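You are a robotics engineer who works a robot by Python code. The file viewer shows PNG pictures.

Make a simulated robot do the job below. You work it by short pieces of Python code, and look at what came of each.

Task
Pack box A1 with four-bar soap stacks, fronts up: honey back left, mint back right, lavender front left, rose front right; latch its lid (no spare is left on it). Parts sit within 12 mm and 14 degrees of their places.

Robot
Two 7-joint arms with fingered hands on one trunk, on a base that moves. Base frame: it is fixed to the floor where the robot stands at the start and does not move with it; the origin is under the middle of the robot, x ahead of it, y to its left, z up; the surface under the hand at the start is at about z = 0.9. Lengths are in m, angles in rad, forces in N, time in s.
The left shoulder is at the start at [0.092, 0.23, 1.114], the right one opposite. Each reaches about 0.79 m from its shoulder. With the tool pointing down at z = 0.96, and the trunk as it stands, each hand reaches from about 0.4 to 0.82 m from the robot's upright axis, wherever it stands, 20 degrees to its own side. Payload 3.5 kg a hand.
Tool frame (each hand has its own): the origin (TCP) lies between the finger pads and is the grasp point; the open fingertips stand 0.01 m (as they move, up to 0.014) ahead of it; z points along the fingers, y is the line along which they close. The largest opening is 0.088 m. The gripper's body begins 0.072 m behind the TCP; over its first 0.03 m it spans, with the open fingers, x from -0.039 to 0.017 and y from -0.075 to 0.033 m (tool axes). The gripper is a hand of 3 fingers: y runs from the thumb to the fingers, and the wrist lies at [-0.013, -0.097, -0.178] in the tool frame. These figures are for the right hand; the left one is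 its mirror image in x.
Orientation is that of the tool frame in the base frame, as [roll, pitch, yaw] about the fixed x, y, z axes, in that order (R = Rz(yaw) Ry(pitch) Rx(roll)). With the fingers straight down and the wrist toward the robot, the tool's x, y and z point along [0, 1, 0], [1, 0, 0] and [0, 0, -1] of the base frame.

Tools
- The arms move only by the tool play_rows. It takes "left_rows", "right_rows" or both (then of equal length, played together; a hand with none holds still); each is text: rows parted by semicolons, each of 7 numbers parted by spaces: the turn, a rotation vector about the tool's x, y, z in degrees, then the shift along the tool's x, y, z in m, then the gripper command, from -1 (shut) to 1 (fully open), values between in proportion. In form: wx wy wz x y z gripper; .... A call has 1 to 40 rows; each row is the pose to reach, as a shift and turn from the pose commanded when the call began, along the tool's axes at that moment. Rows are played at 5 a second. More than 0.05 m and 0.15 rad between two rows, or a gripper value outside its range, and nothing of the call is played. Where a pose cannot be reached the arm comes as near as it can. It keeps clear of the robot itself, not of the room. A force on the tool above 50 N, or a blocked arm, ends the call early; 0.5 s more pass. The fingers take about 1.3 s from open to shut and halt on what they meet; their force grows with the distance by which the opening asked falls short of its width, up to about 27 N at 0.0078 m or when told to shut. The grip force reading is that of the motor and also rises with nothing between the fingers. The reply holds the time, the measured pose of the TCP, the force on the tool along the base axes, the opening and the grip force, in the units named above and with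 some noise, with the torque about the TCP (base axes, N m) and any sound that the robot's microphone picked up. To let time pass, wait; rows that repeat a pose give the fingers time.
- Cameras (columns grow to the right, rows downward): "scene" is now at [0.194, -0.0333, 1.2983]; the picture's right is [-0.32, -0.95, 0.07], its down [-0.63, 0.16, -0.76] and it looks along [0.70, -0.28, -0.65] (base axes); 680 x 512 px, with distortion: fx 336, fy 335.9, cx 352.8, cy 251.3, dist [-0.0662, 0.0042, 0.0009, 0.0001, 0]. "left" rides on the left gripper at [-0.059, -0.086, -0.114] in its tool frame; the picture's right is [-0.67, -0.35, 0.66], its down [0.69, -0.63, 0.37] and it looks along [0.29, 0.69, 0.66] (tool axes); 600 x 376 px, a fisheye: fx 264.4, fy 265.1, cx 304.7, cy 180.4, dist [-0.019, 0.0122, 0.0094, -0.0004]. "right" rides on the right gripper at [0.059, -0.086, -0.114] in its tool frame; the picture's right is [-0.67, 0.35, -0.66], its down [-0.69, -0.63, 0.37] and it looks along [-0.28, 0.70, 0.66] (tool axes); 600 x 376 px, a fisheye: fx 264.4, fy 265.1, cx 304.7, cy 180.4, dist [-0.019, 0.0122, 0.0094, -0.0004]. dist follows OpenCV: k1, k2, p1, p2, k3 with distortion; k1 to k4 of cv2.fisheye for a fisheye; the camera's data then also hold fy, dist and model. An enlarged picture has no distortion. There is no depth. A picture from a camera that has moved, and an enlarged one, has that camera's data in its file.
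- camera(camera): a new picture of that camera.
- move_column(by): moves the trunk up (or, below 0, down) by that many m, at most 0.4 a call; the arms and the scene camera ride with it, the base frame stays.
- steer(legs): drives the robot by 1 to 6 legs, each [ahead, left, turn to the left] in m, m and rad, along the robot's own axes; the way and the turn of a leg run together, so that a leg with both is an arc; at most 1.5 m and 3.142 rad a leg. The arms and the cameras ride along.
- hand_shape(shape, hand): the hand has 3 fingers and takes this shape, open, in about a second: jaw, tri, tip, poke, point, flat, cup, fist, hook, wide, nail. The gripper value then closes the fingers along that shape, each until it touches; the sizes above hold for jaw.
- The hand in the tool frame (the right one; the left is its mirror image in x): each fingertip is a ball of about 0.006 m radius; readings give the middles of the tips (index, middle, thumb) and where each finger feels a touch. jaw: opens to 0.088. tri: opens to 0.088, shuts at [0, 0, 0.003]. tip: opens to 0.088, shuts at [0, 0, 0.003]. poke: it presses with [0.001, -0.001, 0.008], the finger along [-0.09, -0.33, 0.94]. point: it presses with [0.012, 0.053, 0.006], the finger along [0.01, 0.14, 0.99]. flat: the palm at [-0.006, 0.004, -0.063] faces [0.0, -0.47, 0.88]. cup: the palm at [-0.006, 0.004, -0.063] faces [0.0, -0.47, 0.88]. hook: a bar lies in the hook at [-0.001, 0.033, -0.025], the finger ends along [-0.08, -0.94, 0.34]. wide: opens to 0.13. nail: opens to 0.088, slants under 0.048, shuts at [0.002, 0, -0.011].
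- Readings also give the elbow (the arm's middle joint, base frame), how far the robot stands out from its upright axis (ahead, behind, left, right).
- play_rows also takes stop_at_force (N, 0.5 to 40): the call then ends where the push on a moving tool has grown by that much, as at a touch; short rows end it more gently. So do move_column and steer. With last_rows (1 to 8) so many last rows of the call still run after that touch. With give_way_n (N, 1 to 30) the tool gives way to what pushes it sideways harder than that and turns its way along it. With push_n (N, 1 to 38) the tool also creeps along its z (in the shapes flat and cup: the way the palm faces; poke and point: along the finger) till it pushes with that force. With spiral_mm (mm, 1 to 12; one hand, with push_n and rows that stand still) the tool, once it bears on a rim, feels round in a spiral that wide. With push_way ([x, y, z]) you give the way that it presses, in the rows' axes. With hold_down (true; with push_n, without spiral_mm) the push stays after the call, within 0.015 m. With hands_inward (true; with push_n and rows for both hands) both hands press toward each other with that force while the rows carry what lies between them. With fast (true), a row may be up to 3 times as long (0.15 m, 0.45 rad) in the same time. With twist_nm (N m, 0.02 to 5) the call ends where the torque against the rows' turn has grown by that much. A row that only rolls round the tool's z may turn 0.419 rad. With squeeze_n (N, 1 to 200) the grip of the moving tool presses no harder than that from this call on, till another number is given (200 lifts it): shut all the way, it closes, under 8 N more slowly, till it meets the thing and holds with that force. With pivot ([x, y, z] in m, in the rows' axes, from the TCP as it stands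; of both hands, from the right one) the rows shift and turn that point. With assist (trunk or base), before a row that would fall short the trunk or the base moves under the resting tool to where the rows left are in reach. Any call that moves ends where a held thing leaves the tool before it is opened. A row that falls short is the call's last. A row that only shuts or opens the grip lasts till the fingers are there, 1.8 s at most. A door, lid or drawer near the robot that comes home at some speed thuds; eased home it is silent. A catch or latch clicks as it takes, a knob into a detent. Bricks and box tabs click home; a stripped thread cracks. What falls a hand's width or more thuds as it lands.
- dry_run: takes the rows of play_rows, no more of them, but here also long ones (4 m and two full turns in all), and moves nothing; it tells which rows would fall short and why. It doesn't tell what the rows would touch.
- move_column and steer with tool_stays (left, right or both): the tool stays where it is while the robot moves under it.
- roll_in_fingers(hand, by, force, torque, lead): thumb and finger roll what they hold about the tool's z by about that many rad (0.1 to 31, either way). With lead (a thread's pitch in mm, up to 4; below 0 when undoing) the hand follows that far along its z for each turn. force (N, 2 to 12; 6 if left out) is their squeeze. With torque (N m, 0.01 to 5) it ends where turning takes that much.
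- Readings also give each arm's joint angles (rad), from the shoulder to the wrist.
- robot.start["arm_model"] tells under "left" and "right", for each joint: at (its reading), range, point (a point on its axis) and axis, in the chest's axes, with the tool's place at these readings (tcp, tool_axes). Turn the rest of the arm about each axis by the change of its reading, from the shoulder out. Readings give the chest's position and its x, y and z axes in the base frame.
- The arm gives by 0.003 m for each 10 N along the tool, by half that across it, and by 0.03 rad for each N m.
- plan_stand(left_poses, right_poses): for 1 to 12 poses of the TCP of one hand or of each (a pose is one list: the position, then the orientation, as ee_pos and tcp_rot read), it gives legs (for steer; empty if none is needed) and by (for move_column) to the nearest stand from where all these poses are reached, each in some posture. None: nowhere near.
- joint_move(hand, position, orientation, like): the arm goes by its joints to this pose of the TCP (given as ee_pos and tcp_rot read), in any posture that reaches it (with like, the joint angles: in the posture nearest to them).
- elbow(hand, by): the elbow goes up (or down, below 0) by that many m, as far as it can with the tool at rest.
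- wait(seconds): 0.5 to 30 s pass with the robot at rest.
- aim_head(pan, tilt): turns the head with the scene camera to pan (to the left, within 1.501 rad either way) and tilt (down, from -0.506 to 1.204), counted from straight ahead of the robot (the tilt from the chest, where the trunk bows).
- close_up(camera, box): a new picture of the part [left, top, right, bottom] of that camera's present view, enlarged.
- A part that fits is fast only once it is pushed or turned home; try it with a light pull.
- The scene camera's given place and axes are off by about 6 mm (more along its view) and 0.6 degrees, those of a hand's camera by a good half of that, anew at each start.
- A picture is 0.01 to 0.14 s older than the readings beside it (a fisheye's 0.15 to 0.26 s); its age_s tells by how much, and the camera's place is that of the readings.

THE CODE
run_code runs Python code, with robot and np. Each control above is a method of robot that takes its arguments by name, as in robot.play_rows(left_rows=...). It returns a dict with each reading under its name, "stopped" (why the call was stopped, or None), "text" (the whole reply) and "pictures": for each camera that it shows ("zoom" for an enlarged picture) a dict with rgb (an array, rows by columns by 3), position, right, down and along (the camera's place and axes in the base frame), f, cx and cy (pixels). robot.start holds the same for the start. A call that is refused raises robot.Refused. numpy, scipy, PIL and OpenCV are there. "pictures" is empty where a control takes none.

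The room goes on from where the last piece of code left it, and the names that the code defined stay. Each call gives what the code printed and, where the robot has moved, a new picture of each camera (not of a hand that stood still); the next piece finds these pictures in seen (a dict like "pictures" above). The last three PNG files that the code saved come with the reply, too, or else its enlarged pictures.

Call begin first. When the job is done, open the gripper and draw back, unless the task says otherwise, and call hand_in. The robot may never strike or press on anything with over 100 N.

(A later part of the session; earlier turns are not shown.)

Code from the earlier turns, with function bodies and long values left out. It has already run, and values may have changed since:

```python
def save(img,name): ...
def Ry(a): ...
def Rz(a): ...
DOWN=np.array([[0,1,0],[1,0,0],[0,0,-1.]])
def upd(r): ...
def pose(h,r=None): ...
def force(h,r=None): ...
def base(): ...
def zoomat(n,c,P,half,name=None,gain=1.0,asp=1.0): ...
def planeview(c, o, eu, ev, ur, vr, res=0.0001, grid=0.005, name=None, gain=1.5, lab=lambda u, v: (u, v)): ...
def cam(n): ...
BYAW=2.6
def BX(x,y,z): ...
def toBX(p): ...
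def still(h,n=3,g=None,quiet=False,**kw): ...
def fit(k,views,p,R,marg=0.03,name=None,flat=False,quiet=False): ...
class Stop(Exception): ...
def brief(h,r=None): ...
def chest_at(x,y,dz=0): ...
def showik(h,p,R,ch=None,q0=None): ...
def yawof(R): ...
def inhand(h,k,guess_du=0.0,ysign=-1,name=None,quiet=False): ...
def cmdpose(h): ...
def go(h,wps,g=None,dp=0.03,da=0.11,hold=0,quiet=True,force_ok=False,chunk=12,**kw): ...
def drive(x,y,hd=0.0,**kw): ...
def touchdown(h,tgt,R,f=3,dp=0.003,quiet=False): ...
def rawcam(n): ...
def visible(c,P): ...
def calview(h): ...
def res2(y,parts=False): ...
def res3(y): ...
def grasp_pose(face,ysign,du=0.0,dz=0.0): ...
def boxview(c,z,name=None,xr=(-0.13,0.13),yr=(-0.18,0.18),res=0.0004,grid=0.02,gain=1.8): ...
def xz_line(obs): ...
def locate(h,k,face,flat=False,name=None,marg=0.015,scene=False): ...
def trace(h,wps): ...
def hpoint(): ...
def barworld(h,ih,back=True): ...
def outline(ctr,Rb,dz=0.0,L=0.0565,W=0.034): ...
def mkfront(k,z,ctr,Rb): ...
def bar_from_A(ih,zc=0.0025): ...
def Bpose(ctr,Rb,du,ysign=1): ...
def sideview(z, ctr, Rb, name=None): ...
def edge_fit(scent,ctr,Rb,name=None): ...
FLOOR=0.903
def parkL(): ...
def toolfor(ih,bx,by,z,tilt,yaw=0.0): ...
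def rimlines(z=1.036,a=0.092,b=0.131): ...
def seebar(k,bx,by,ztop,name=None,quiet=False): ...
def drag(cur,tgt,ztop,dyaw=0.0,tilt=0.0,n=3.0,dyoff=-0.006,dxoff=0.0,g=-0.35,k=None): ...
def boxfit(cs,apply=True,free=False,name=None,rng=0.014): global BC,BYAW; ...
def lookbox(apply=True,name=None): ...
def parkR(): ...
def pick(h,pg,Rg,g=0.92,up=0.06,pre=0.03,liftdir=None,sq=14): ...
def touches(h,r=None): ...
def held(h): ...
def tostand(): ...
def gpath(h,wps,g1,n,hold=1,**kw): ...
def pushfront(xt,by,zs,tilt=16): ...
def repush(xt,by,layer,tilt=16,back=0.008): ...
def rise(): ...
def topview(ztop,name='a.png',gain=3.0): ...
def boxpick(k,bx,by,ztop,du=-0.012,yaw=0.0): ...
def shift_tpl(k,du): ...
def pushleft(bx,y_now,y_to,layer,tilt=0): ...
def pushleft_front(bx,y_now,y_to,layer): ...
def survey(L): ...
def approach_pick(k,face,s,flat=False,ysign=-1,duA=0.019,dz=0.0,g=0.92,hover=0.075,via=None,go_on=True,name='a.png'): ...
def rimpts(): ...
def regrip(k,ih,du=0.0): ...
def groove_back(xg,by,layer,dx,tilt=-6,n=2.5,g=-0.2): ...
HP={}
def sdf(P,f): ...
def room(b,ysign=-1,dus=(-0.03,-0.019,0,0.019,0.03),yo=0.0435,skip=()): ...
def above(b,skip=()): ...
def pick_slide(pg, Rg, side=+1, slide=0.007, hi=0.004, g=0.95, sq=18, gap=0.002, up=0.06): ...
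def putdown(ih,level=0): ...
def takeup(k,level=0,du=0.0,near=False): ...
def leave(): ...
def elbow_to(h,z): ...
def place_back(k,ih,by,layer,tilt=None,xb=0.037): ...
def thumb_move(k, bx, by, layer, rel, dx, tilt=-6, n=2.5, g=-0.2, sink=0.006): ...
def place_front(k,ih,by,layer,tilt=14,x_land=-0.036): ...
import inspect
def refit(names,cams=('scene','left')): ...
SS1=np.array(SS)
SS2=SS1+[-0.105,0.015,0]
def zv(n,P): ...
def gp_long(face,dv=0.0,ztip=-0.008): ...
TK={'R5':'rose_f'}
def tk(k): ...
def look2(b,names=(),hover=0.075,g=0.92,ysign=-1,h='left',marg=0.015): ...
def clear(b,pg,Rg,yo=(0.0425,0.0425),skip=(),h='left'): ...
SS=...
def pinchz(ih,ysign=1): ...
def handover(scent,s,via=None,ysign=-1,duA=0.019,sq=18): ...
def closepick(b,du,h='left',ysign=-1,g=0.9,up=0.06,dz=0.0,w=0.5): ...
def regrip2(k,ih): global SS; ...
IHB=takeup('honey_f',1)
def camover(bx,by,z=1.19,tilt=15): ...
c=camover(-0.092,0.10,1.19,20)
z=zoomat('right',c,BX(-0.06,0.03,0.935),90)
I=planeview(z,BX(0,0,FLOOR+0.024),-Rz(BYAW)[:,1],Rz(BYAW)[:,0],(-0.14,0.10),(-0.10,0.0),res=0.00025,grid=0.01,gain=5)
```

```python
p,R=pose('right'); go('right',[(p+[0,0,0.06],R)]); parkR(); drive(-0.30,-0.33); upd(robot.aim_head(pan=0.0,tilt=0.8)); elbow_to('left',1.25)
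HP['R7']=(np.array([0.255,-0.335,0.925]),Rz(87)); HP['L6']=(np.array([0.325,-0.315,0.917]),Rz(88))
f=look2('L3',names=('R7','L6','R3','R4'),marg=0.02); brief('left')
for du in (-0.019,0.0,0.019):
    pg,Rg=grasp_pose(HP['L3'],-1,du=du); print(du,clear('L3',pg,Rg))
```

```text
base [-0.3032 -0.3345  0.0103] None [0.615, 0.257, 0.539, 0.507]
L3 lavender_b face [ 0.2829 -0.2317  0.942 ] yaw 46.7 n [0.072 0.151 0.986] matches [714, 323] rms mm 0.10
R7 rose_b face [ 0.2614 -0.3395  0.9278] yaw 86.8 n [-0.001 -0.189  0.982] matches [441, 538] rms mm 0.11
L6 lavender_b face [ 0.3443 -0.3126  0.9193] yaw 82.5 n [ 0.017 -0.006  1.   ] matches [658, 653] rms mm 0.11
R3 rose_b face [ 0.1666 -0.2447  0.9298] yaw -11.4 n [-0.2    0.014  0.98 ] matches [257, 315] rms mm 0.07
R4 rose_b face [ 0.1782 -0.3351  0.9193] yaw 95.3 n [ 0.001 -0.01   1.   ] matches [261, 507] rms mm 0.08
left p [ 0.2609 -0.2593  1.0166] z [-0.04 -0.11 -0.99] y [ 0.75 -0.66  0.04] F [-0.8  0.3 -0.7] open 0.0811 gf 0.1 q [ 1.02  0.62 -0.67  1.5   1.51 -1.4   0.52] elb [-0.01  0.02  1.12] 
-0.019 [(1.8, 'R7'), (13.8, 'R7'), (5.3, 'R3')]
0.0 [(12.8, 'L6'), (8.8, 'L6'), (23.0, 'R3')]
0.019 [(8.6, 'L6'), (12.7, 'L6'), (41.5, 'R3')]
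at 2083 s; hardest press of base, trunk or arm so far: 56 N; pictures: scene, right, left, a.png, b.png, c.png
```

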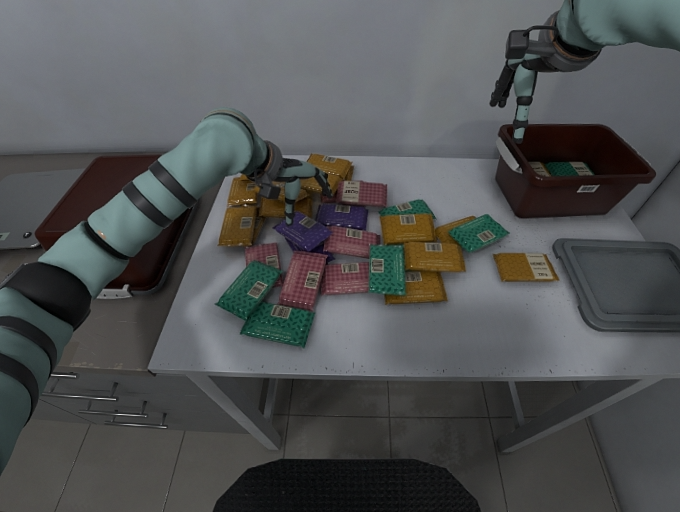

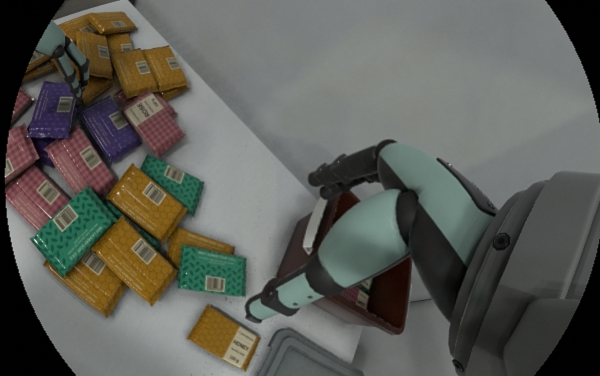

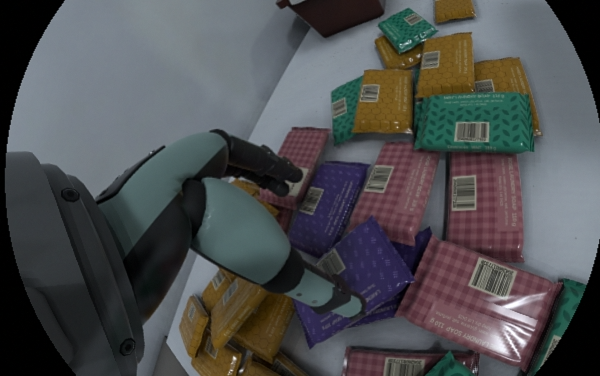

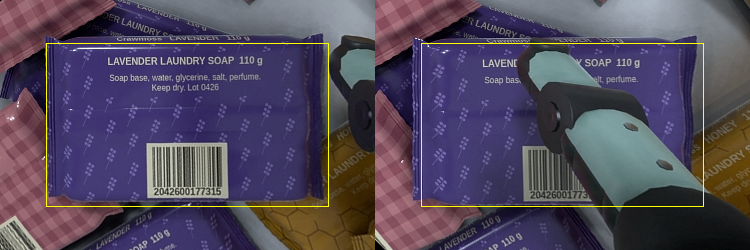

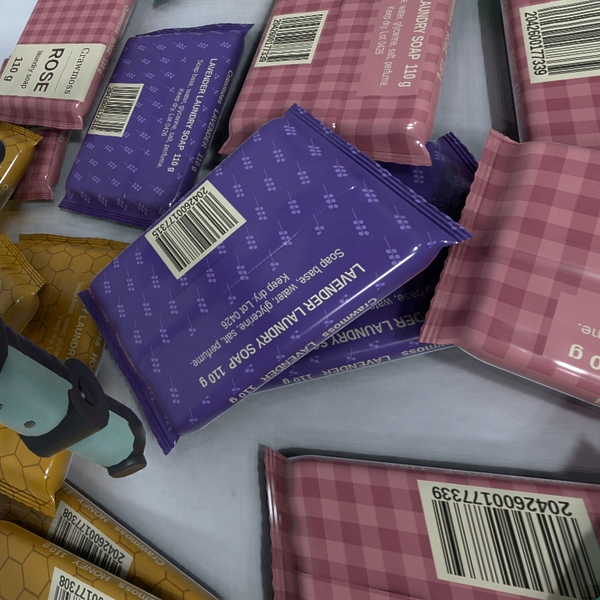

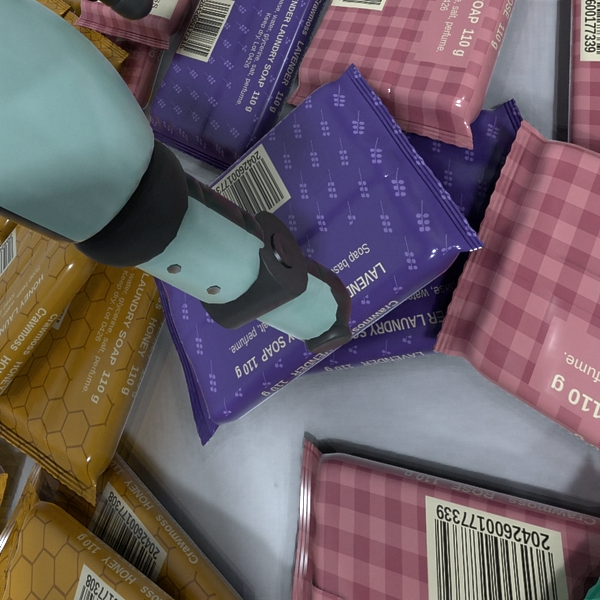

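```python
for k in ('L3','R7','L6','R3','R4'): HP[k]=(HP[k][0]-[0,0,0.0025],HP[k][1])
HP['L3']=(HP['L3'][0]+[0.001,-0.002,0],HP['L3'][1])
closepick('L3',0.019)
IHB=handover('lavender',+1); HP.pop('L3')
```

```text
lavender_b face [ 0.2845 -0.2318  0.9405] yaw 47.1 n [0.043 0.136 0.99 ] matches [563] rms mm 0.03
left p [ 0.2983 -0.2186  0.9337] z [-0.05 -0.14 -0.99] y [ 0.74 -0.67  0.06] F [-0.7 -0.7  1.4] open 0.0678 gf 18.1 q [ 0.94  0.54 -0.62  1.19  1.52 -1.21  0.09] elb [-0.02  0.    1.09] 
  > left_touch: [[-0.0053, 0.0336, 0.0039], [0.0089, 0.0333, 0.0042], [-0.0003, -0.035, 0.0029]]
lifted: opening 0.0678 [-0.4  0.5 -1.1]
in hand: centre [-0.0187  0.0004  0.0029] rot err deg [-0.   1.7 -0.1]
edge fit [ 0.0045 -0.0129] 84
B open: pinch z cam 0.0046 model 0.0020 tilt -0.1 y -0.0021
both hold: z 0.0040 tilt 0.3 [[0.0049, 0.0355, 0.003], [-0.009, 0.0352, 0.0032], [0.0, -0.0342, 0.0037]]
in hand: centre [-0.0188 -0.0021  0.004 ] rot err deg [ 0.4 -0.2  0.7]
pinch z 0.0041 tilt -0.2 [[0.0052, 0.0353, 0.0044], [-0.0085, 0.0349, 0.0033], [0.0002, -0.0329, 0.003]]
at 2121 s; hardest press of base, trunk or arm so far: 56 N; pictures: scene, right, left, e.png
```

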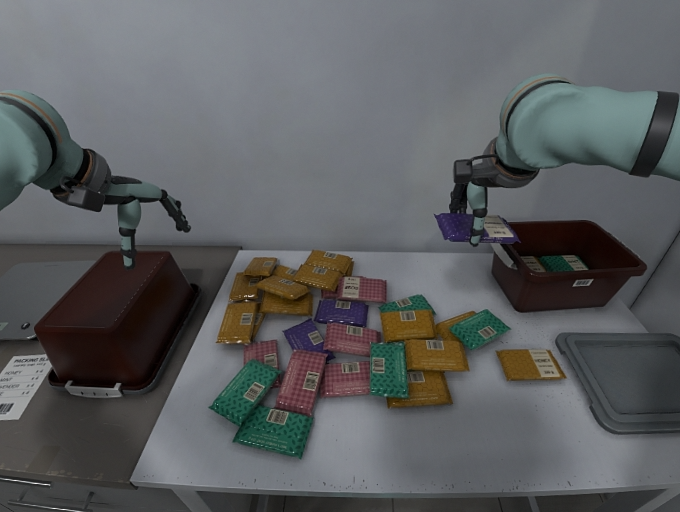

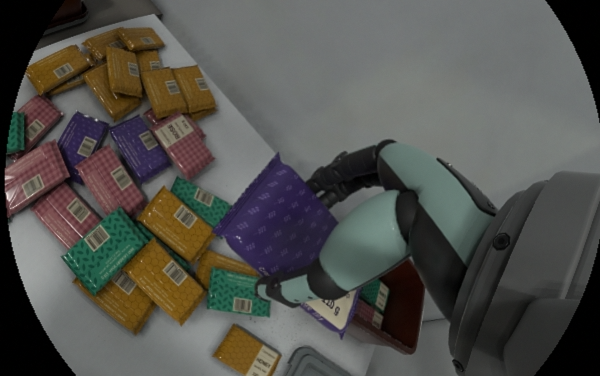

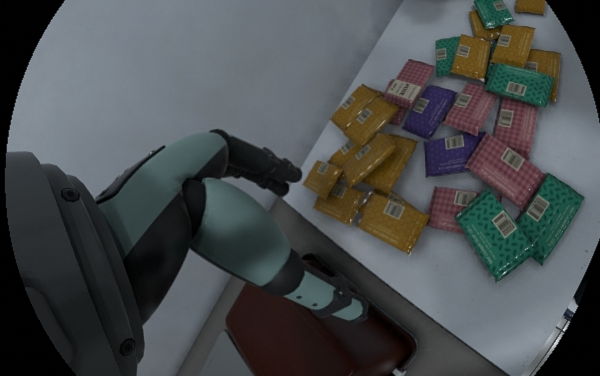

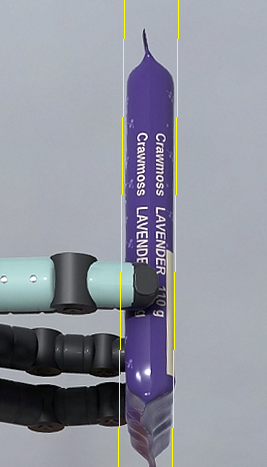

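```python
src=inspect.getsource(place_front).replace("p-[0,0,0.003]","p-[0,0,0.0005]").replace("def place_front(","def place_front4(")
exec(src,globals())
IHB=regrip2('lavender_f',IHB)
place_front4('lavender_f',IHB,0.0575,4,x_land=-0.040); rise(); lookbox()
survey([('lavender',-0.035,0.057,4),('honey',0.038,0.056,3),('rose',-0.04,-0.06,3),('mint',0.034,-0.058,3)]); topview(FLOOR+0.056)
```

```text
base [-0.3475 -0.6221  0.0083] None [0.609, 0.256, 0.555, 0.478]
  > right_touch: [[0.0047, 0.0347, 0.004], [-0.0086, 0.0357, 0.0041], [-0.0007, -0.0341, 0.0036]]
in hand: centre [0.0004 0.0015 0.0011] rot err deg [-0.2 -1.3  0.7]
base [-0.2338 -0.6365  0.0103] None [0.577, 0.264, 0.552, 0.469]
  > right_touch: [[0.0058, 0.0377, 0.0006], [-0.0088, 0.0368, 0.0034], [-0.001, -0.0317, 0.0023]]
in hand: centre [0.0003 0.0014 0.0021] rot err deg [-0.5  0.4 -0.8]
[[0.0056, 0.0371, 0.0009], [-0.0086, 0.0367, 0.0042], [-0.0007, -0.0314, 0.0026]]
x0 -0.0351 touchdown dz 0.0000 False err [0.0006 0.0006 0.    ]
open [None, None, None]
lavender_f box xy [-0.0332  0.0572  0.9703] at nominal z [-0.0323  0.0559] yaw -1.8 tilt [-0.3  0.4]
box shift [-0.0002  0.0015] yaw 0.40  n 98 nx+- 36 48 ny+- 14 0 med 0.18 mm
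BC [ 0.4424 -0.829   0.    ] BYAW 4.91
lavender_f box xy [-0.0337  0.0569  0.9677] at nominal z [-0.0336  0.0571] yaw -2.2 tilt [0.6 0.3]
honey_f box xy [0.0392 0.0579 0.9546] at nominal z [0.0405 0.0589] yaw -0.7 tilt [0.1 0.7]
rose_f box xy [-0.0432 -0.0588  0.9523] at nominal z [-0.043  -0.0589] yaw 0.6 tilt [ 0.5 -1.4]
mint_f box xy [ 0.0363 -0.0568  0.951 ] at nominal z [ 0.0363 -0.0568] yaw -0.7 tilt [-0.5  0.5]
at 2156 s; hardest press of base, trunk or arm so far: 56 N; pictures: scene, right, left, a.png
```

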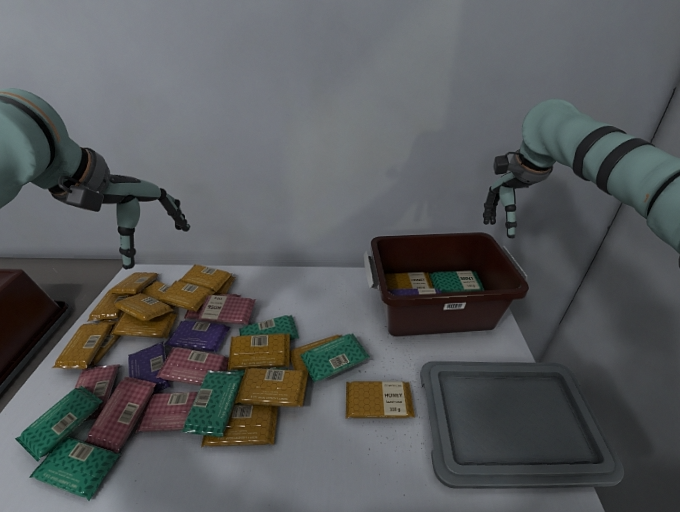

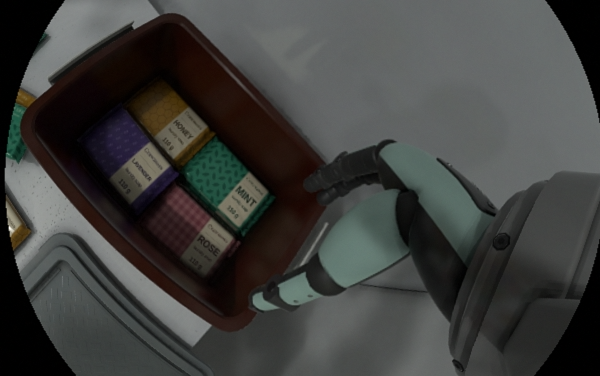

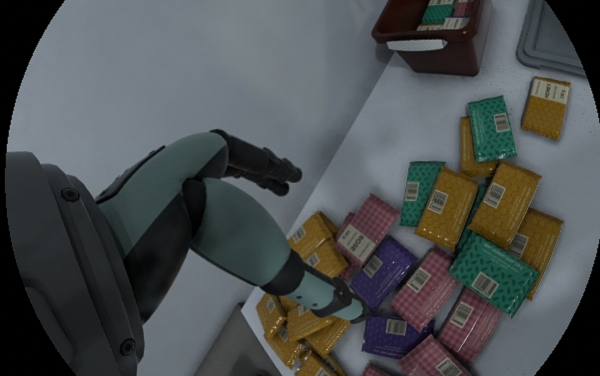

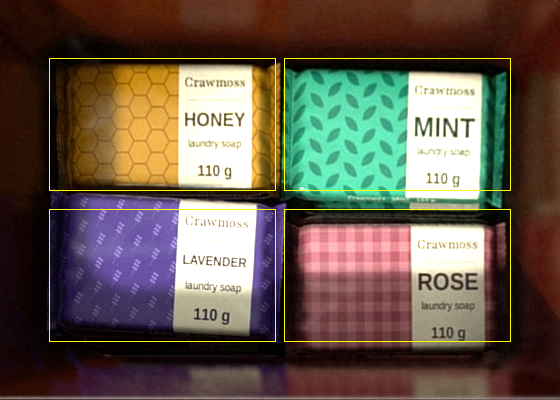

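```python
go('right',[(BX(0.0,0.057,1.07),Rz(BYAW)@Ry(8)@DOWN)],g=0.3)
repush(-0.0365,0.057,4,back=0.012); rise(); lookbox()
s=seebar('lavender_f',-0.037,0.057,FLOOR+0.064); seebar('honey_f',0.039,0.057,FLOOR+0.048)
if s[3][0]<-0.0355:
    go('right',[([SS[0]+0.06,SS[1]-0.06,1.13],DOWN)],g=0.9)
    IHB=takeup('honey_f',0)
    place_back('honey_f',IHB,0.058,4,xb=0.038); rise(); lookbox()
    survey([('lavender',-0.037,0.057,4),('honey',0.036,0.057,4),('rose',-0.04,-0.06,3),('mint',0.034,-0.058,3)])
topview(FLOOR+0.056)
```

```text
push: tips [[0.0034, 0.9596], [0.0024, 0.9596], [-0.0639, 0.9797]] F [-1.7  0.3 -0.2] False [None, None, None]
box shift [-0.0002  0.0012] yaw 0.00  n 99 nx+- 39 47 ny+- 13 0 med 0.15 mm
BC [ 0.4421 -0.8278  0.    ] BYAW 4.91
lavender_f box xy [-0.0394  0.0564  0.9679] at nominal z [-0.0393  0.0567] yaw -1.0 tilt [0.5 0.3]
honey_f box xy [0.0392 0.0577 0.9546] at nominal z [0.0406 0.0586] yaw -0.6 tilt [-0.   0.6]
in hand: centre [-0.0014 -0.0007  0.0007] rot err deg [-0.5  0.   0.4]
x0 0.0368 dz 0.0017 False err [-0.0003  0.001   0.0017]
open [[0.0759, 0.0643, 0.99], [0.0768, 0.0506, 0.9901], [-0.0097, 0.0591, 0.9764]] [None, None, None]
honey_f box xy [0.0354 0.0577 0.9699] at nominal z [0.0376 0.0564] yaw 0.3 tilt [-0.2 -0.1]
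box shift [-0.0013 -0.0066] yaw 0.09  n 106 nx+- 44 49 ny+- 13 0 med 0.36 mm
BC [ 0.4414 -0.8345  0.    ] BYAW 5.00
lavender_f box xy [-0.039   0.0583  0.9679] at nominal z [-0.0389  0.0586] yaw -1.4 tilt [1.3 0.8]
honey_f box xy [0.0355 0.059  0.9695] at nominal z [0.0364 0.0597] yaw -0.1 tilt [0.8 0.9]
rose_f box xy [-0.0437 -0.0573  0.9539] at nominal z [-0.0434 -0.0577] yaw 0.2 tilt [ 1.5 -1.1]
mint_f box xy [ 0.0358 -0.0558  0.9513] at nominal z [ 0.0359 -0.0558] yaw -1.0 tilt [0.3 0.9]
at 2193 s; hardest press of base, trunk or arm so far: 56 N; pictures: scene, a.png
```

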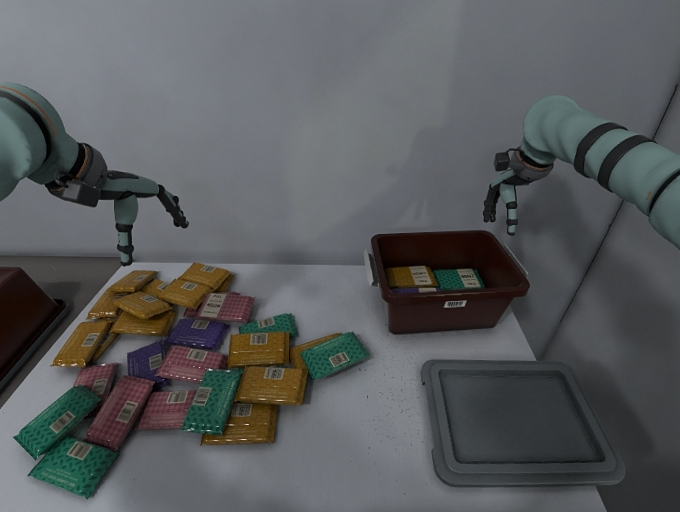

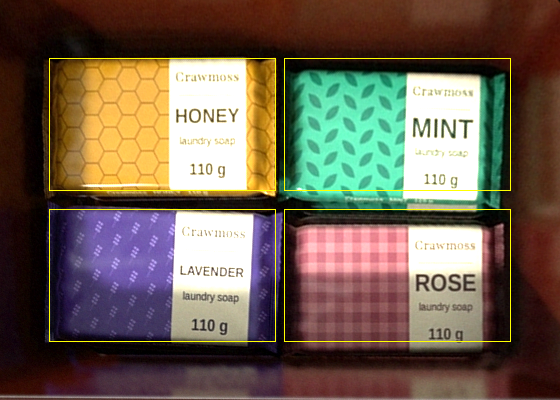

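```python
still('right',3,quiet=True); brief('right'); lookbox()
go('right',[(BX(-0.02,-0.03,1.13),Rz(BYAW)@Ry(15)@DOWN)]); lookbox(); brief('right')
survey([('lavender',-0.037,0.057,4),('honey',0.036,0.057,4),('rose',-0.04,-0.06,3),('mint',0.034,-0.058,3)])
parkR(); drive(-0.30,-0.47); upd(robot.aim_head(pan=0.0,tilt=0.8)); elbow_to('left',1.25)
HP['L5']=(np.array([0.255,-0.26,0.917]),Rz(62))
f=look2('R7',names=('L5','L6','R4','M5','H10'),marg=0.02); brief('left'); above('R7')
for du in (-0.019,0.0,0.019,0.028):
    pg,Rg=grasp_pose(HP['R7'],-1,du=du); print(du,clear('R7',pg,Rg))
```

```text
right p [ 0.4303 -0.9135  1.1307] z [-0.26 -0.02 -0.97] y [ 0.96  0.08 -0.26] F [0.1 1.  0.8] open 0.0733 gf 0.0 q [ 1.68  0.83 -1.42  0.74  2.13 -1.51  0.63] elb [ 0.1  -0.98  1.3 ] 
box shift [0.0021 0.0071] yaw -0.22  n 106 nx+- 49 44 ny+- 13 0 med 0.27 mm
BC [ 0.4428 -0.8272  0.    ] BYAW 4.77
box shift [-0.0014 -0.0026] yaw 0.35  n 107 nx+- 47 46 ny+- 14 0 med 0.48 mm
BC [ 0.4417 -0.8299  0.    ] BYAW 5.12
right p [ 0.4305 -0.9114  1.1294] z [-0.26 -0.02 -0.97] y [ 0.96  0.08 -0.26] F [-0.3 -0.   0.1] open 0.0733 gf 0.0 q [ 1.71  0.84 -1.46  0.75  2.16 -1.5   0.63] elb [ 0.1  -0.98  1.3 ] 
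lavender_f box xy [-0.0388  0.0578  0.9666] at nominal z [-0.0388  0.0577] yaw -1.3 tilt [0.3 0.4]
honey_f box xy [0.0356 0.0586 0.9694] at nominal z [0.0365 0.0593] yaw -0.1 tilt [-0.   0.5]
rose_f box xy [-0.0432 -0.0578  0.9516] at nominal z [-0.0431 -0.0578] yaw 0.4 tilt [ 0.4 -1.8]
mint_f box xy [ 0.0364 -0.056   0.9502] at nominal z [ 0.0361 -0.0559] yaw -0.9 tilt [-0.4  0.4]
base [-0.2971 -0.4694  0.0153] None [0.61, 0.252, 0.547, 0.516]
R7 rose_b face [ 0.2636 -0.3397  0.9269] yaw 87.0 n [ 0.014 -0.185  0.983] matches [550, 165] rms mm 0.08
L5 lavender_b face [ 0.2614 -0.2448  0.9179] yaw 29.1 n [0.003 0.013 1.   ] matches [205, 375] rms mm 0.06
L6 lavender_b face [ 0.3473 -0.3127  0.9176] yaw 82.7 n [ 0.008 -0.006  1.   ] matches [583, 353] rms mm 0.05
R4 rose_b face [ 0.1802 -0.3347  0.9188] yaw 95.2 n [-0.001  0.013  1.   ] matches [402, 383] rms mm 0.07
M5 mint_b face [ 0.1915 -0.4037  0.9361] yaw 176.4 n [ 0.009 -0.007  1.   ] matches [249, 399] rms mm 0.08
H10 honey_b face [ 0.2991 -0.4569  0.9294] yaw 97.3 n [-0.299 -0.073  0.951] matches [346, 604] rms mm 0.07
left p [ 0.2604 -0.3933  0.9931] z [ 0.    0.19 -0.98] y [ 1.   -0.06 -0.01] F [-0.8 -0.2 -0.3] open 0.0798 gf 0.0 q [ 1.17  0.5  -0.96  1.59  1.18 -1.93  1.6 ] elb [ 0.02 -0.16  1.13] 
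R7 covered by {'M5': (0.003, 9)}
-0.019 [(-4.1, 'L6'), (-3.5, 'L6'), (-2.5, 'R4')]
0.0 [(-2.9, 'L6'), (-0.7, 'L6'), (1.1, 'R4')]
0.019 [(0.1, 'L6'), (2.7, 'L6'), (5.2, 'R4')]
0.028 [(1.7, 'L6'), (4.3, 'L6'), (6.8, 'L5')]
at 2206 s; hardest press of base, trunk or arm so far: 56 N; pictures: scene, right, left, a.png, b.png, c.png
```

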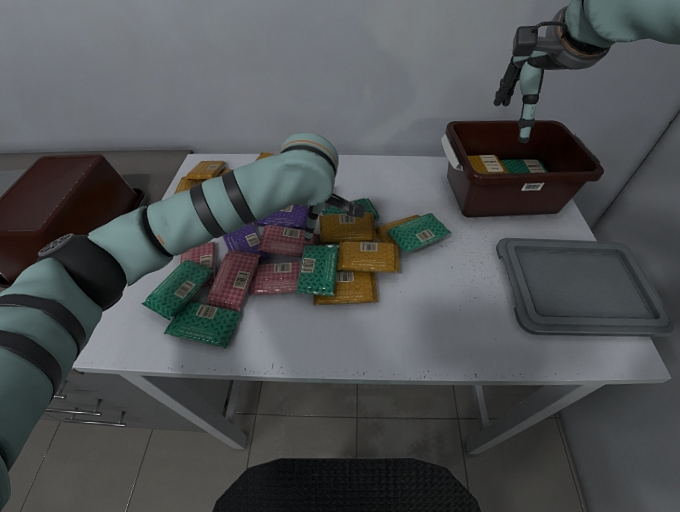

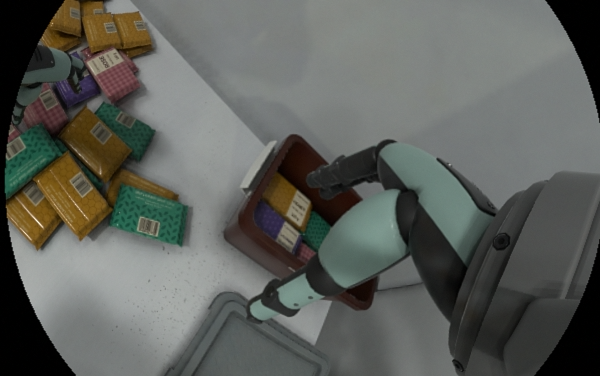

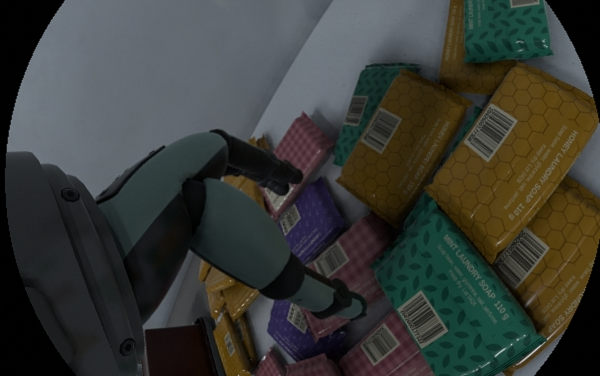

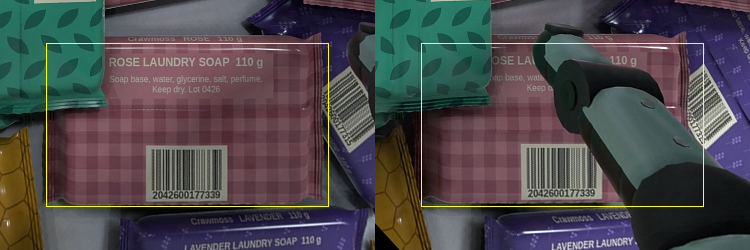

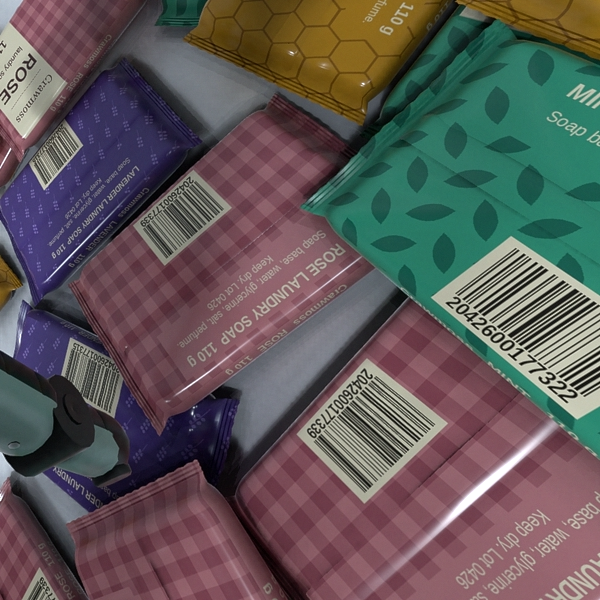

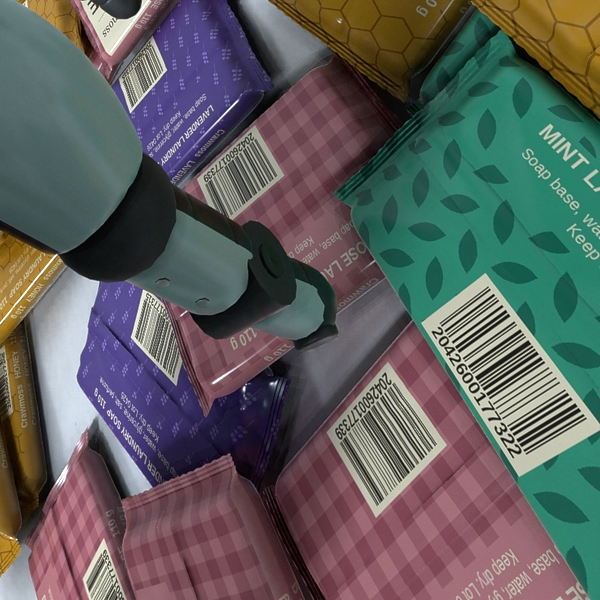

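```python
BC=np.array([0.4423,-0.8288,0.0]); BYAW=4.87
pg,Rg=grasp_pose(HP['R7'],-1,du=0.025)
go('left',[(pg-Rg[:,2]*0.055,Rg),(pg-Rg[:,2]*0.028,Rg)],g=0.86,hold=2)
f=locate('left','rose_b',HP['R7']); f=((f[0]+HP['R7'][0])/2-[0,0,0.0005],f[1]); pg,Rg=grasp_pose(f,-1,du=0.025)
pick_slide(pg,Rg,side=+1,slide=0.0,hi=0.002,g=0.86,gap=0.003,up=0.001,sq=18)
p,R=pose('left'); r=go('left',[(p+Rg[:,0]*0.032+Rg[:,1]*0.004+[0,0,0.001],Rg)],dp=0.004,stop_at_force=4); print(touches('left'),force('left'),r['stopped'])
p,R=pose('left'); go('left',[(p+[0,0,0.03],Rg)],dp=0.006,hold=1); print(held('left'),touches('left'))
ih=inhand('left','rose_b',guess_du=0.025,ysign=-1); print(pinchz(ih))
```

```text
rose_b face [ 0.2648 -0.3414  0.9256] yaw 87.0 n [-0.008 -0.18   0.984] matches [468] rms mm 0.03
down [-0.0004 -0.0033 -0.0025] False [None, None, None]
slid [-0.0002 -0.0076  0.0004] False [None, None, None]
touch [[-0.005, 0.0353, 0.0025], [0.0094, 0.0363, 0.0035], [0.0006, -0.0325, 0.0028]]
[[-0.0053, 0.0359, 0.0029], [0.0093, 0.0356, 0.0045], [0.0001, -0.0317, 0.0035]] [-0.4594  0.3301 -1.7   ] None
True [[-0.0046, 0.0361, 0.0016], [0.0088, 0.0356, 0.0031], [-0.0012, -0.0326, 0.0031]]
in hand: centre [-0.0251  0.0036  0.0024] rot err deg [ 0.3  3.6 -0.4]
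(np.float64(0.0007828966995030477), np.float64(3.6474639782078886))
at 2218 s; hardest press of base, trunk or arm so far: 56 N; pictures: scene, left, 2619_zoom.png, 2637_zoom.png
```

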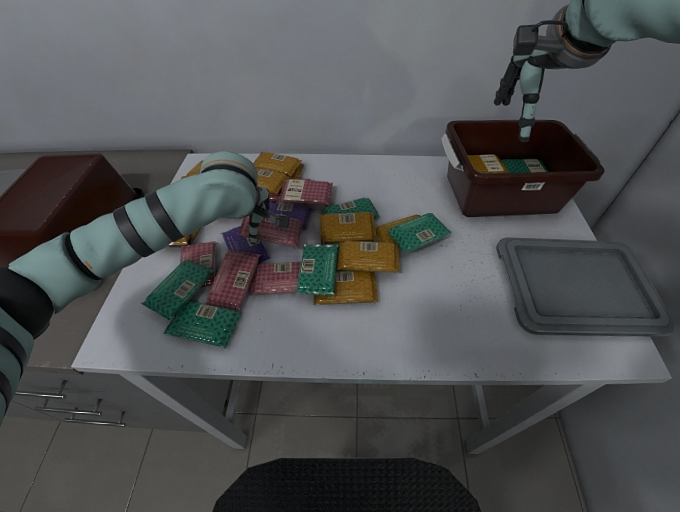

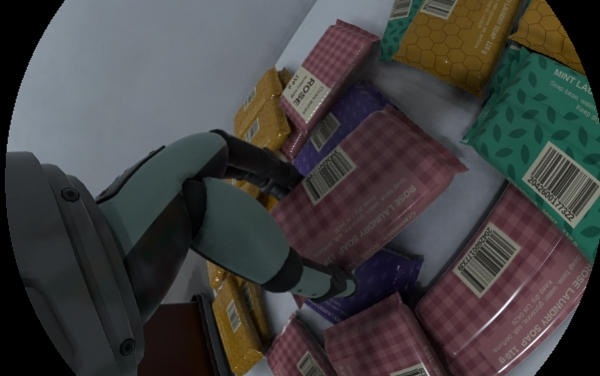

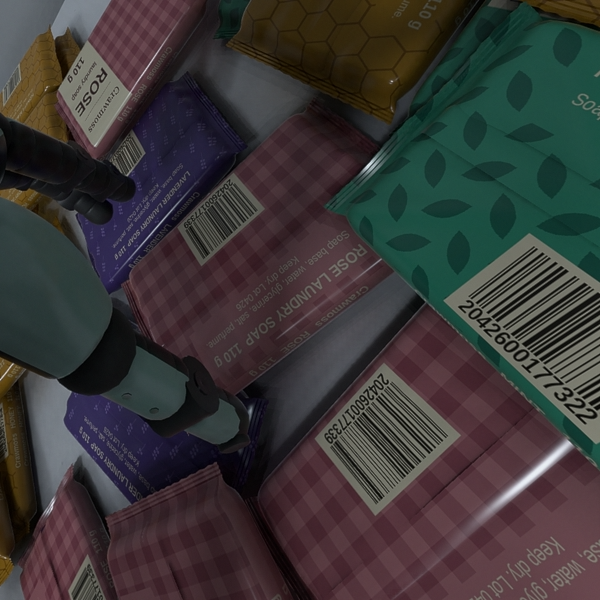

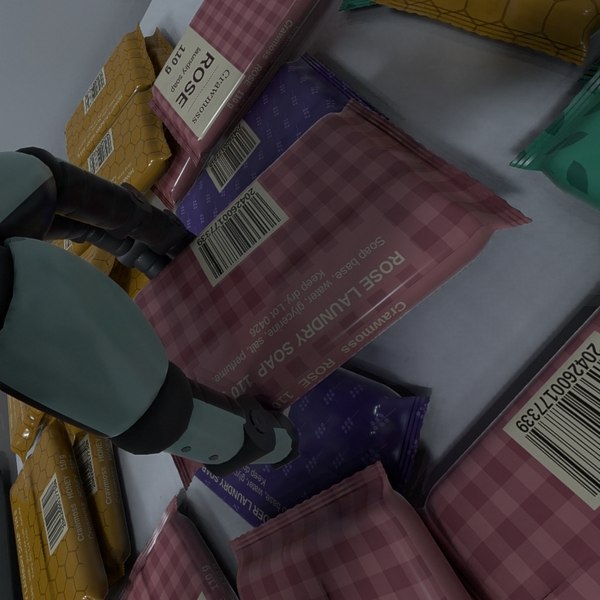

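```python
IHB=handover('rose',+1,duA=0.025); HP.pop('R7')
```

```text
in hand: centre [-0.0243  0.0044  0.0032] rot err deg [ 0.2  7.2 -0.5]
edge fit [ 0.0007 -0.0013] 81
B open: pinch z cam 0.0043 model 0.0030 tilt 0.2 y 0.0138
B open: pinch z cam 0.0002 model 0.0003 tilt -0.1 y 0.0112
B open: pinch z cam 0.0046 model 0.0048 tilt -0.0 y 0.0038
both hold: z 0.0039 tilt -1.6 [[0.0048, 0.0375, 0.0008], [-0.0085, 0.038, 0.0024], [0.0004, -0.0311, 0.0026]]
in hand: centre [0.0045 0.014  0.0031] rot err deg [ 0.7 -0.7 -0.3]
pinch z 0.0029 tilt -0.7 [[0.0047, 0.0394, 0.0001], [-0.0085, 0.0389, 0.0031], [-0.0005, -0.0297, 0.0029]]
at 2252 s; hardest press of base, trunk or arm so far: 56 N; pictures: scene, right, left, e.png
```

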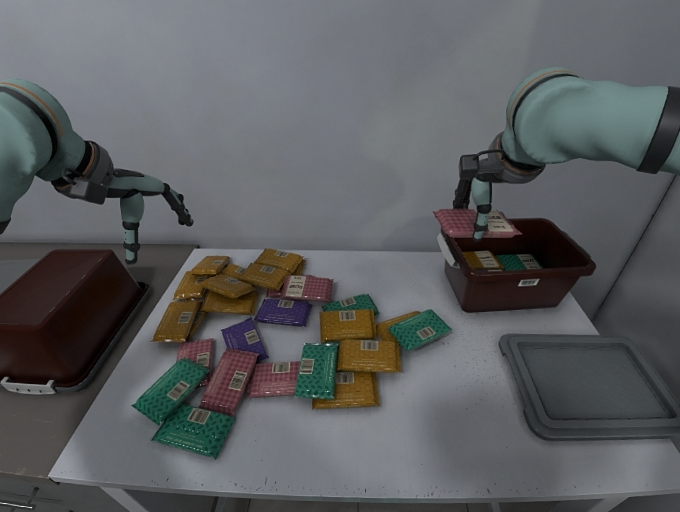

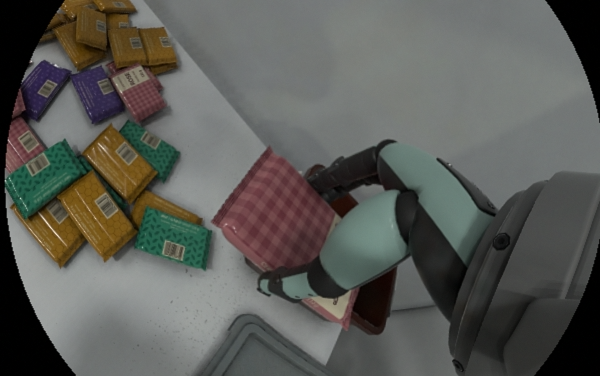

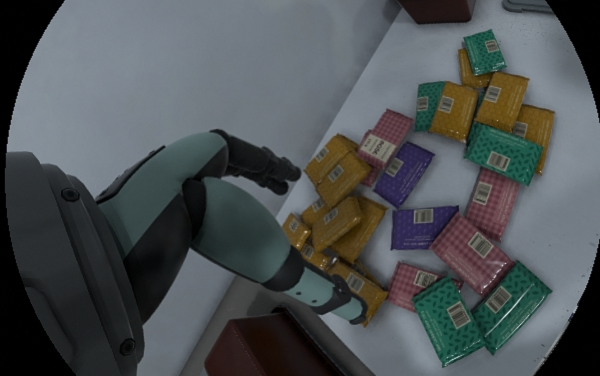

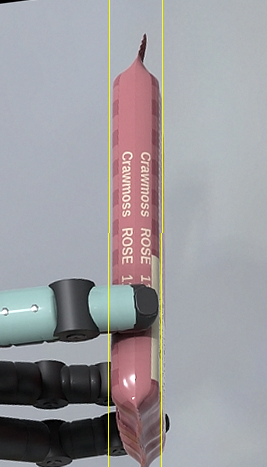

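```python
IHB=(np.array([-0.011,0.004,0.003]),IHB[1]); tostand(); putdown(IHB,0)
pp,R=pose('right'); go('right',[(pp+[0,0,0.03],R),(SS+[0.0,0.035,0.05],DOWN)],dp=0.015,hold=2)
P=np.array([SS[0],SS[1],0.9163]); f=fit('rose_f',[zv('right',P)],P,Rz(-90),marg=0.025,name='b.png')
HP['R7']=(np.r_[f[0][:2],0.9163],Rz(yawof(f[1]))); TK['R7']='rose_f'
```

```text
base [-0.233  -0.6362  0.0223] None [0.61, 0.264, 0.531, 0.488]
  > right_touch: [[0.0051, 0.0393, 0.0014], [-0.0093, 0.0392, 0.0054], [-0.0007, -0.0302, 0.0023]]
rose_f face [ 0.2183 -0.6918  0.9171] yaw -89.4 n [ 0.008 -0.011  1.   ] matches [98] rms mm 0.08
at 2263 s; hardest press of base, trunk or arm so far: 56 N; pictures: scene, right, left, b.png
```

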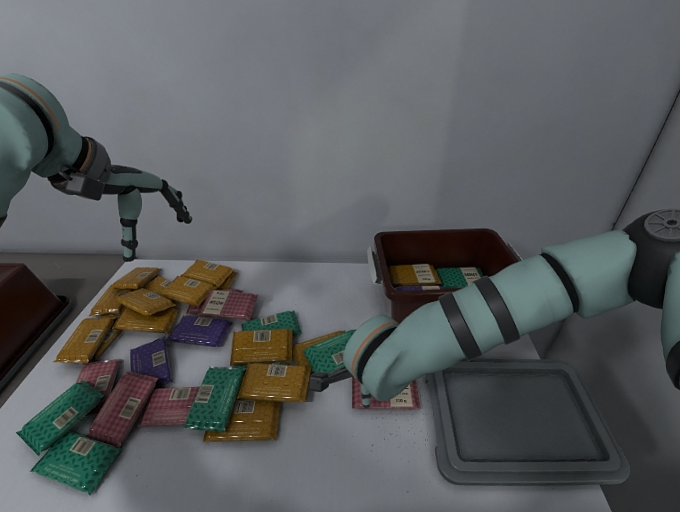

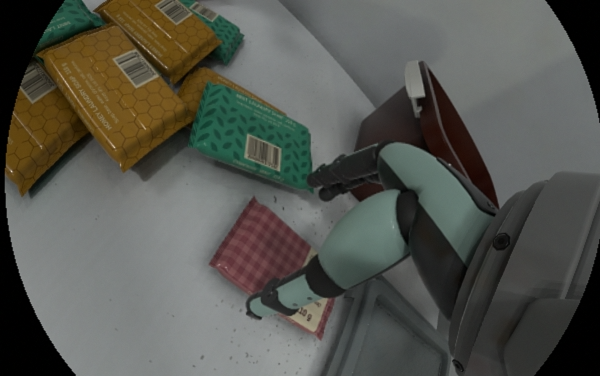

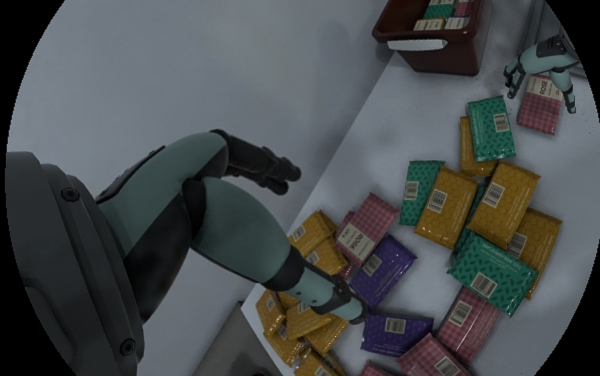

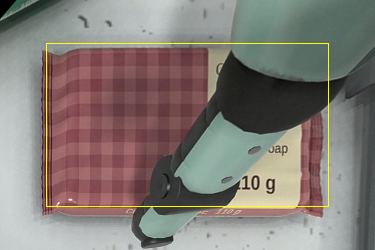

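```python
go('right',[(SS+[0.002,0,0.03],DOWN)],g=0.9)
IHB=takeup('rose_f',0,near=True); HP.pop('R7')
if abs(IHB[0][0])>0.005 or abs(IHB[0][1])>0.005: print('odd fit'); raise Stop()
place_front4('rose_f',IHB,-0.0585,4,x_land=-0.040); rise(); lookbox()
survey([('lavender',-0.038,0.057,4),('honey',0.036,0.058,4),('rose',-0.035,-0.059,4),('mint',0.036,-0.057,3)]); topview(FLOOR+0.064)
```

```text
in hand: centre [-0.     -0.0017  0.0008] rot err deg [-0.4 -0.5 -0.8]
x0 -0.0351 touchdown dz 0.0007 False err [-0.0008 -0.0019  0.0007]
open [None, None, None]
rose_f box xy [-0.0384 -0.0605  0.9727] at nominal z [-0.0369 -0.0626] yaw -0.2 tilt [ 0.6 -1.8]
box shift [0.0002 0.0016] yaw -0.25  n 111 nx+- 49 49 ny+- 13 0 med 0.35 mm
BC [ 0.4424 -0.8272  0.    ] BYAW 4.62
lavender_f box xy [-0.04    0.0551  0.9691] at nominal z [-0.0397  0.0557] yaw -0.8 tilt [0.4 0.4]
honey_f box xy [0.0345 0.0566 0.9718] at nominal z [0.0363 0.0579] yaw 0.5 tilt [0.2 0.4]
rose_f box xy [-0.0383 -0.0618  0.9699] at nominal z [-0.038  -0.0622] yaw 0.1 tilt [ 0.8 -1.4]
mint_f box xy [ 0.0362 -0.0581  0.9521] at nominal z [ 0.0366 -0.0582] yaw -0.4 tilt [-0.1  2.2]
at 2285 s; hardest press of base, trunk or arm so far: 56 N; pictures: scene, right, a.png
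```

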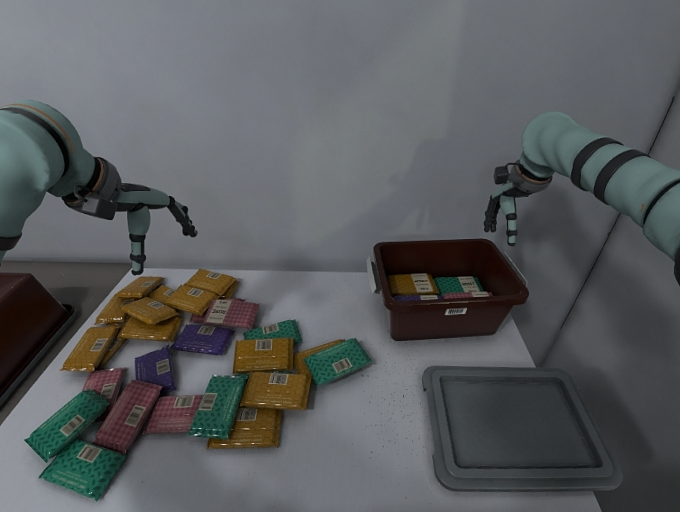

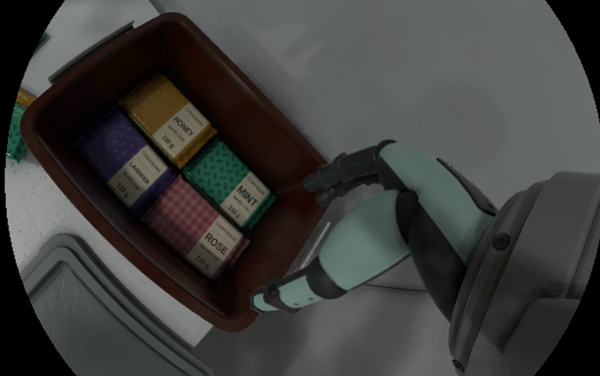

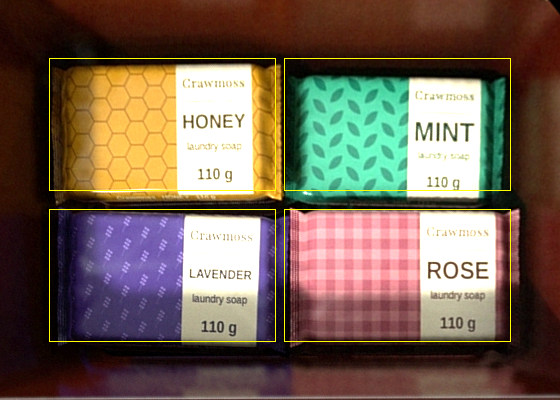

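```python
print([ (j['range']) for j in robot.start['arm_model']['left']['joints']] if 'joints' in robot.start['arm_model']['left'] else robot.start['arm_model']['left'])
pg,Rg=grasp_pose(HP['M5'],-1,du=0.019); print(pg,Rg.round(2))
for bx,by in ((-0.33,-0.62),(-0.33,-0.72),(-0.40,-0.70),(-0.28,-0.72)):
    print(bx,by,end=' '); showik('left',pg,Rg,ch=chest_at(bx,by),q0=[1.43,0.89,-1.59,1.43,1.66,-1.55,2.6])
```

```text
{'at': [2.40943, 0.74351, -1.32383, 1.6448, 2.27347, -1.98252, 2.08776], 'range': [[-1.15192, 2.96706], [-0.40143, 2.56563], [-2.56563, 2.56563], [0.03491, 2.51327], [-2.86234, 2.86234], [-2.86234, 2.86234], [-3.00197, 3.00197]], 'point': [[0.0369, 0.1748, 0.0004], [0.0501, 0.232, 0.0336], [0.1045, 0.2512, 0.1031], [0.2341, 0.2678, 0.271], [0.2563, 0.1813, 0.3062], [0.2661, -0.011, 0.3329], [0.3078, -0.0111, 0.297]], 'axis': [[0.0005, -0.9558, -0.294], [-0.7456, -0.1962, 0.6369], [-0.6017, -0.2125, -0.7699], [0.793, -0.0438, -0.6077], [-0.0506, 0.9892, -0.1374], [-0.8703, 0.427, -0.2456], [-0.7581, 0.0014, 0.6522]], 'slides': [False, False, False, False, False, False, False], 'tcp': [0.3986, -0.024, 0.1798], 'tool_axes': [[-0.0005, 1.0, -0.0027], [0.9771, 0.001, 0.2129], [0.2129, -0.0025, -0.9771]]}
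[ 0.1725 -0.4025  0.9313] [[-1.    0.06 -0.01]
 [ 0.06  1.    0.01]
 [ 0.01  0.01 -1.  ]]
-0.33 -0.62 left [ 0.17 -0.4   0.93] q [ 1.94  0.37 -2.51  1.41  2.29 -1.28  2.94] e 0.002 elb [ 0.01 -0.4   1.33] []
-0.33 -0.72 left [ 0.17 -0.4   0.93] q [ 1.82  0.7  -2.39  1.5   1.99 -1.35  2.94] e 0.000 elb [-0.   -0.4   1.33] []
-0.4 -0.7 left [ 0.17 -0.4   0.93] q [ 1.45  0.66 -1.73  1.07  1.83 -1.85  2.86] e 0.000 elb [-0.07 -0.37  1.23] []
-0.28 -0.72 left [ 0.17 -0.4   0.93] q [ 1.91  0.71 -2.51  1.66  2.   -1.23  2.94] e 0.020 elb [ 0.04 -0.4   1.35] []
at 2285 s; hardest press of base, trunk or arm so far: 56 N; pictures: none, as the robot has not moved
```

```python
BC=np.array([0.4423,-0.8285,0.0]); BYAW=4.8
showik('left',pg,Rg,ch=chest_at(-0.44,-0.73),q0=[1.43,0.89,-1.59,1.43,1.66,-1.55,2.6])
parkR(); drive(-0.44,-0.725); upd(robot.aim_head(pan=0.35,tilt=0.7)); elbow_to('left',1.24)
HP['H7']=(np.array([0.228,-0.492,0.934]),Rz(90))
go('left',[([0.15,-0.42,1.10],Rz(40)@DOWN)],hold=1); brief('left')
pg,Rg=grasp_pose(HP['M5'],-1,du=0.019)
go('left',[(pg+[0,0,0.10],Rg)],hold=2); brief('left')
for k in ('M5','H7','H5','R4'):
    print(k,end=' '); f=locate('left',tk(k),HP[k],marg=0.02)
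    if f is not None and np.linalg.norm(f[0]-HP[k][0])<0.02: HP[k]=f
c=cam('left'); z=zoomat('left',c,HP['M5'][0],130,name='b.png',gain=1.6)
for du in (0.012,0.019,0.026):
    pg,Rg=grasp_pose(HP['M5'],-1,du=du); print(du,clear('M5',pg,Rg))
above('M5')
```

```text
left [ 0.17 -0.4   0.93] q [ 1.42  0.54 -1.68  0.69  1.77 -1.75  2.57] e 0.000 elb [-0.11 -0.43  1.21] []
base [-0.4395 -0.7185 -0.0067] None [0.605, 0.255, 0.53, 0.516]
left p [ 0.1513 -0.4219  1.0993] z [-0. -0. -1.] y [ 0.77  0.64 -0.01] F [0.8 0.9 0. ] open 0.0862 gf 0.1 q [ 1.21  0.99 -0.87  1.55  1.5  -2.05  2.06] elb [-0.16 -0.3   1.23] 
left p [ 0.1732 -0.4009  1.033 ] z [-0.01  0.01 -1.  ] y [0.06 1.   0.01] F [ 0.1 -0.2  0.2] open 0.0862 gf 0.0 q [ 1.32  0.69 -1.05  0.96  1.65 -2.35  2.8 ] elb [-0.11 -0.38  1.21] 
M5 mint_b face [ 0.1905 -0.403   0.9341] yaw 177.2 n [-0.005  0.009  1.   ] matches [364] rms mm 0.03
H7 honey_b face [ 0.2207 -0.4987  0.9363] yaw 87.5 n [-0.009  0.003  1.   ] matches [527] rms mm 0.03
H5 honey_b face [ 0.1599 -0.4546  0.9189] yaw 93.5 n [0.006 0.001 1.   ] matches [320] rms mm 0.03
R4 rose_b face [ 0.1798 -0.3347  0.9173] yaw 95.0 n [-0.012  0.01   1.   ] matches [361] rms mm 0.03
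0.012 [(2.1, 'R4'), (2.2, 'R4'), (1.6, 'H5')]
0.019 [(2.1, 'R4'), (2.2, 'R4'), (1.5, 'H5')]
0.026 [(2.2, 'R4'), (2.3, 'R4'), (1.4, 'H5')]
M5 covered by {}
at 2296 s; hardest press of base, trunk or arm so far: 56 N; pictures: scene, right, left, b.png
```

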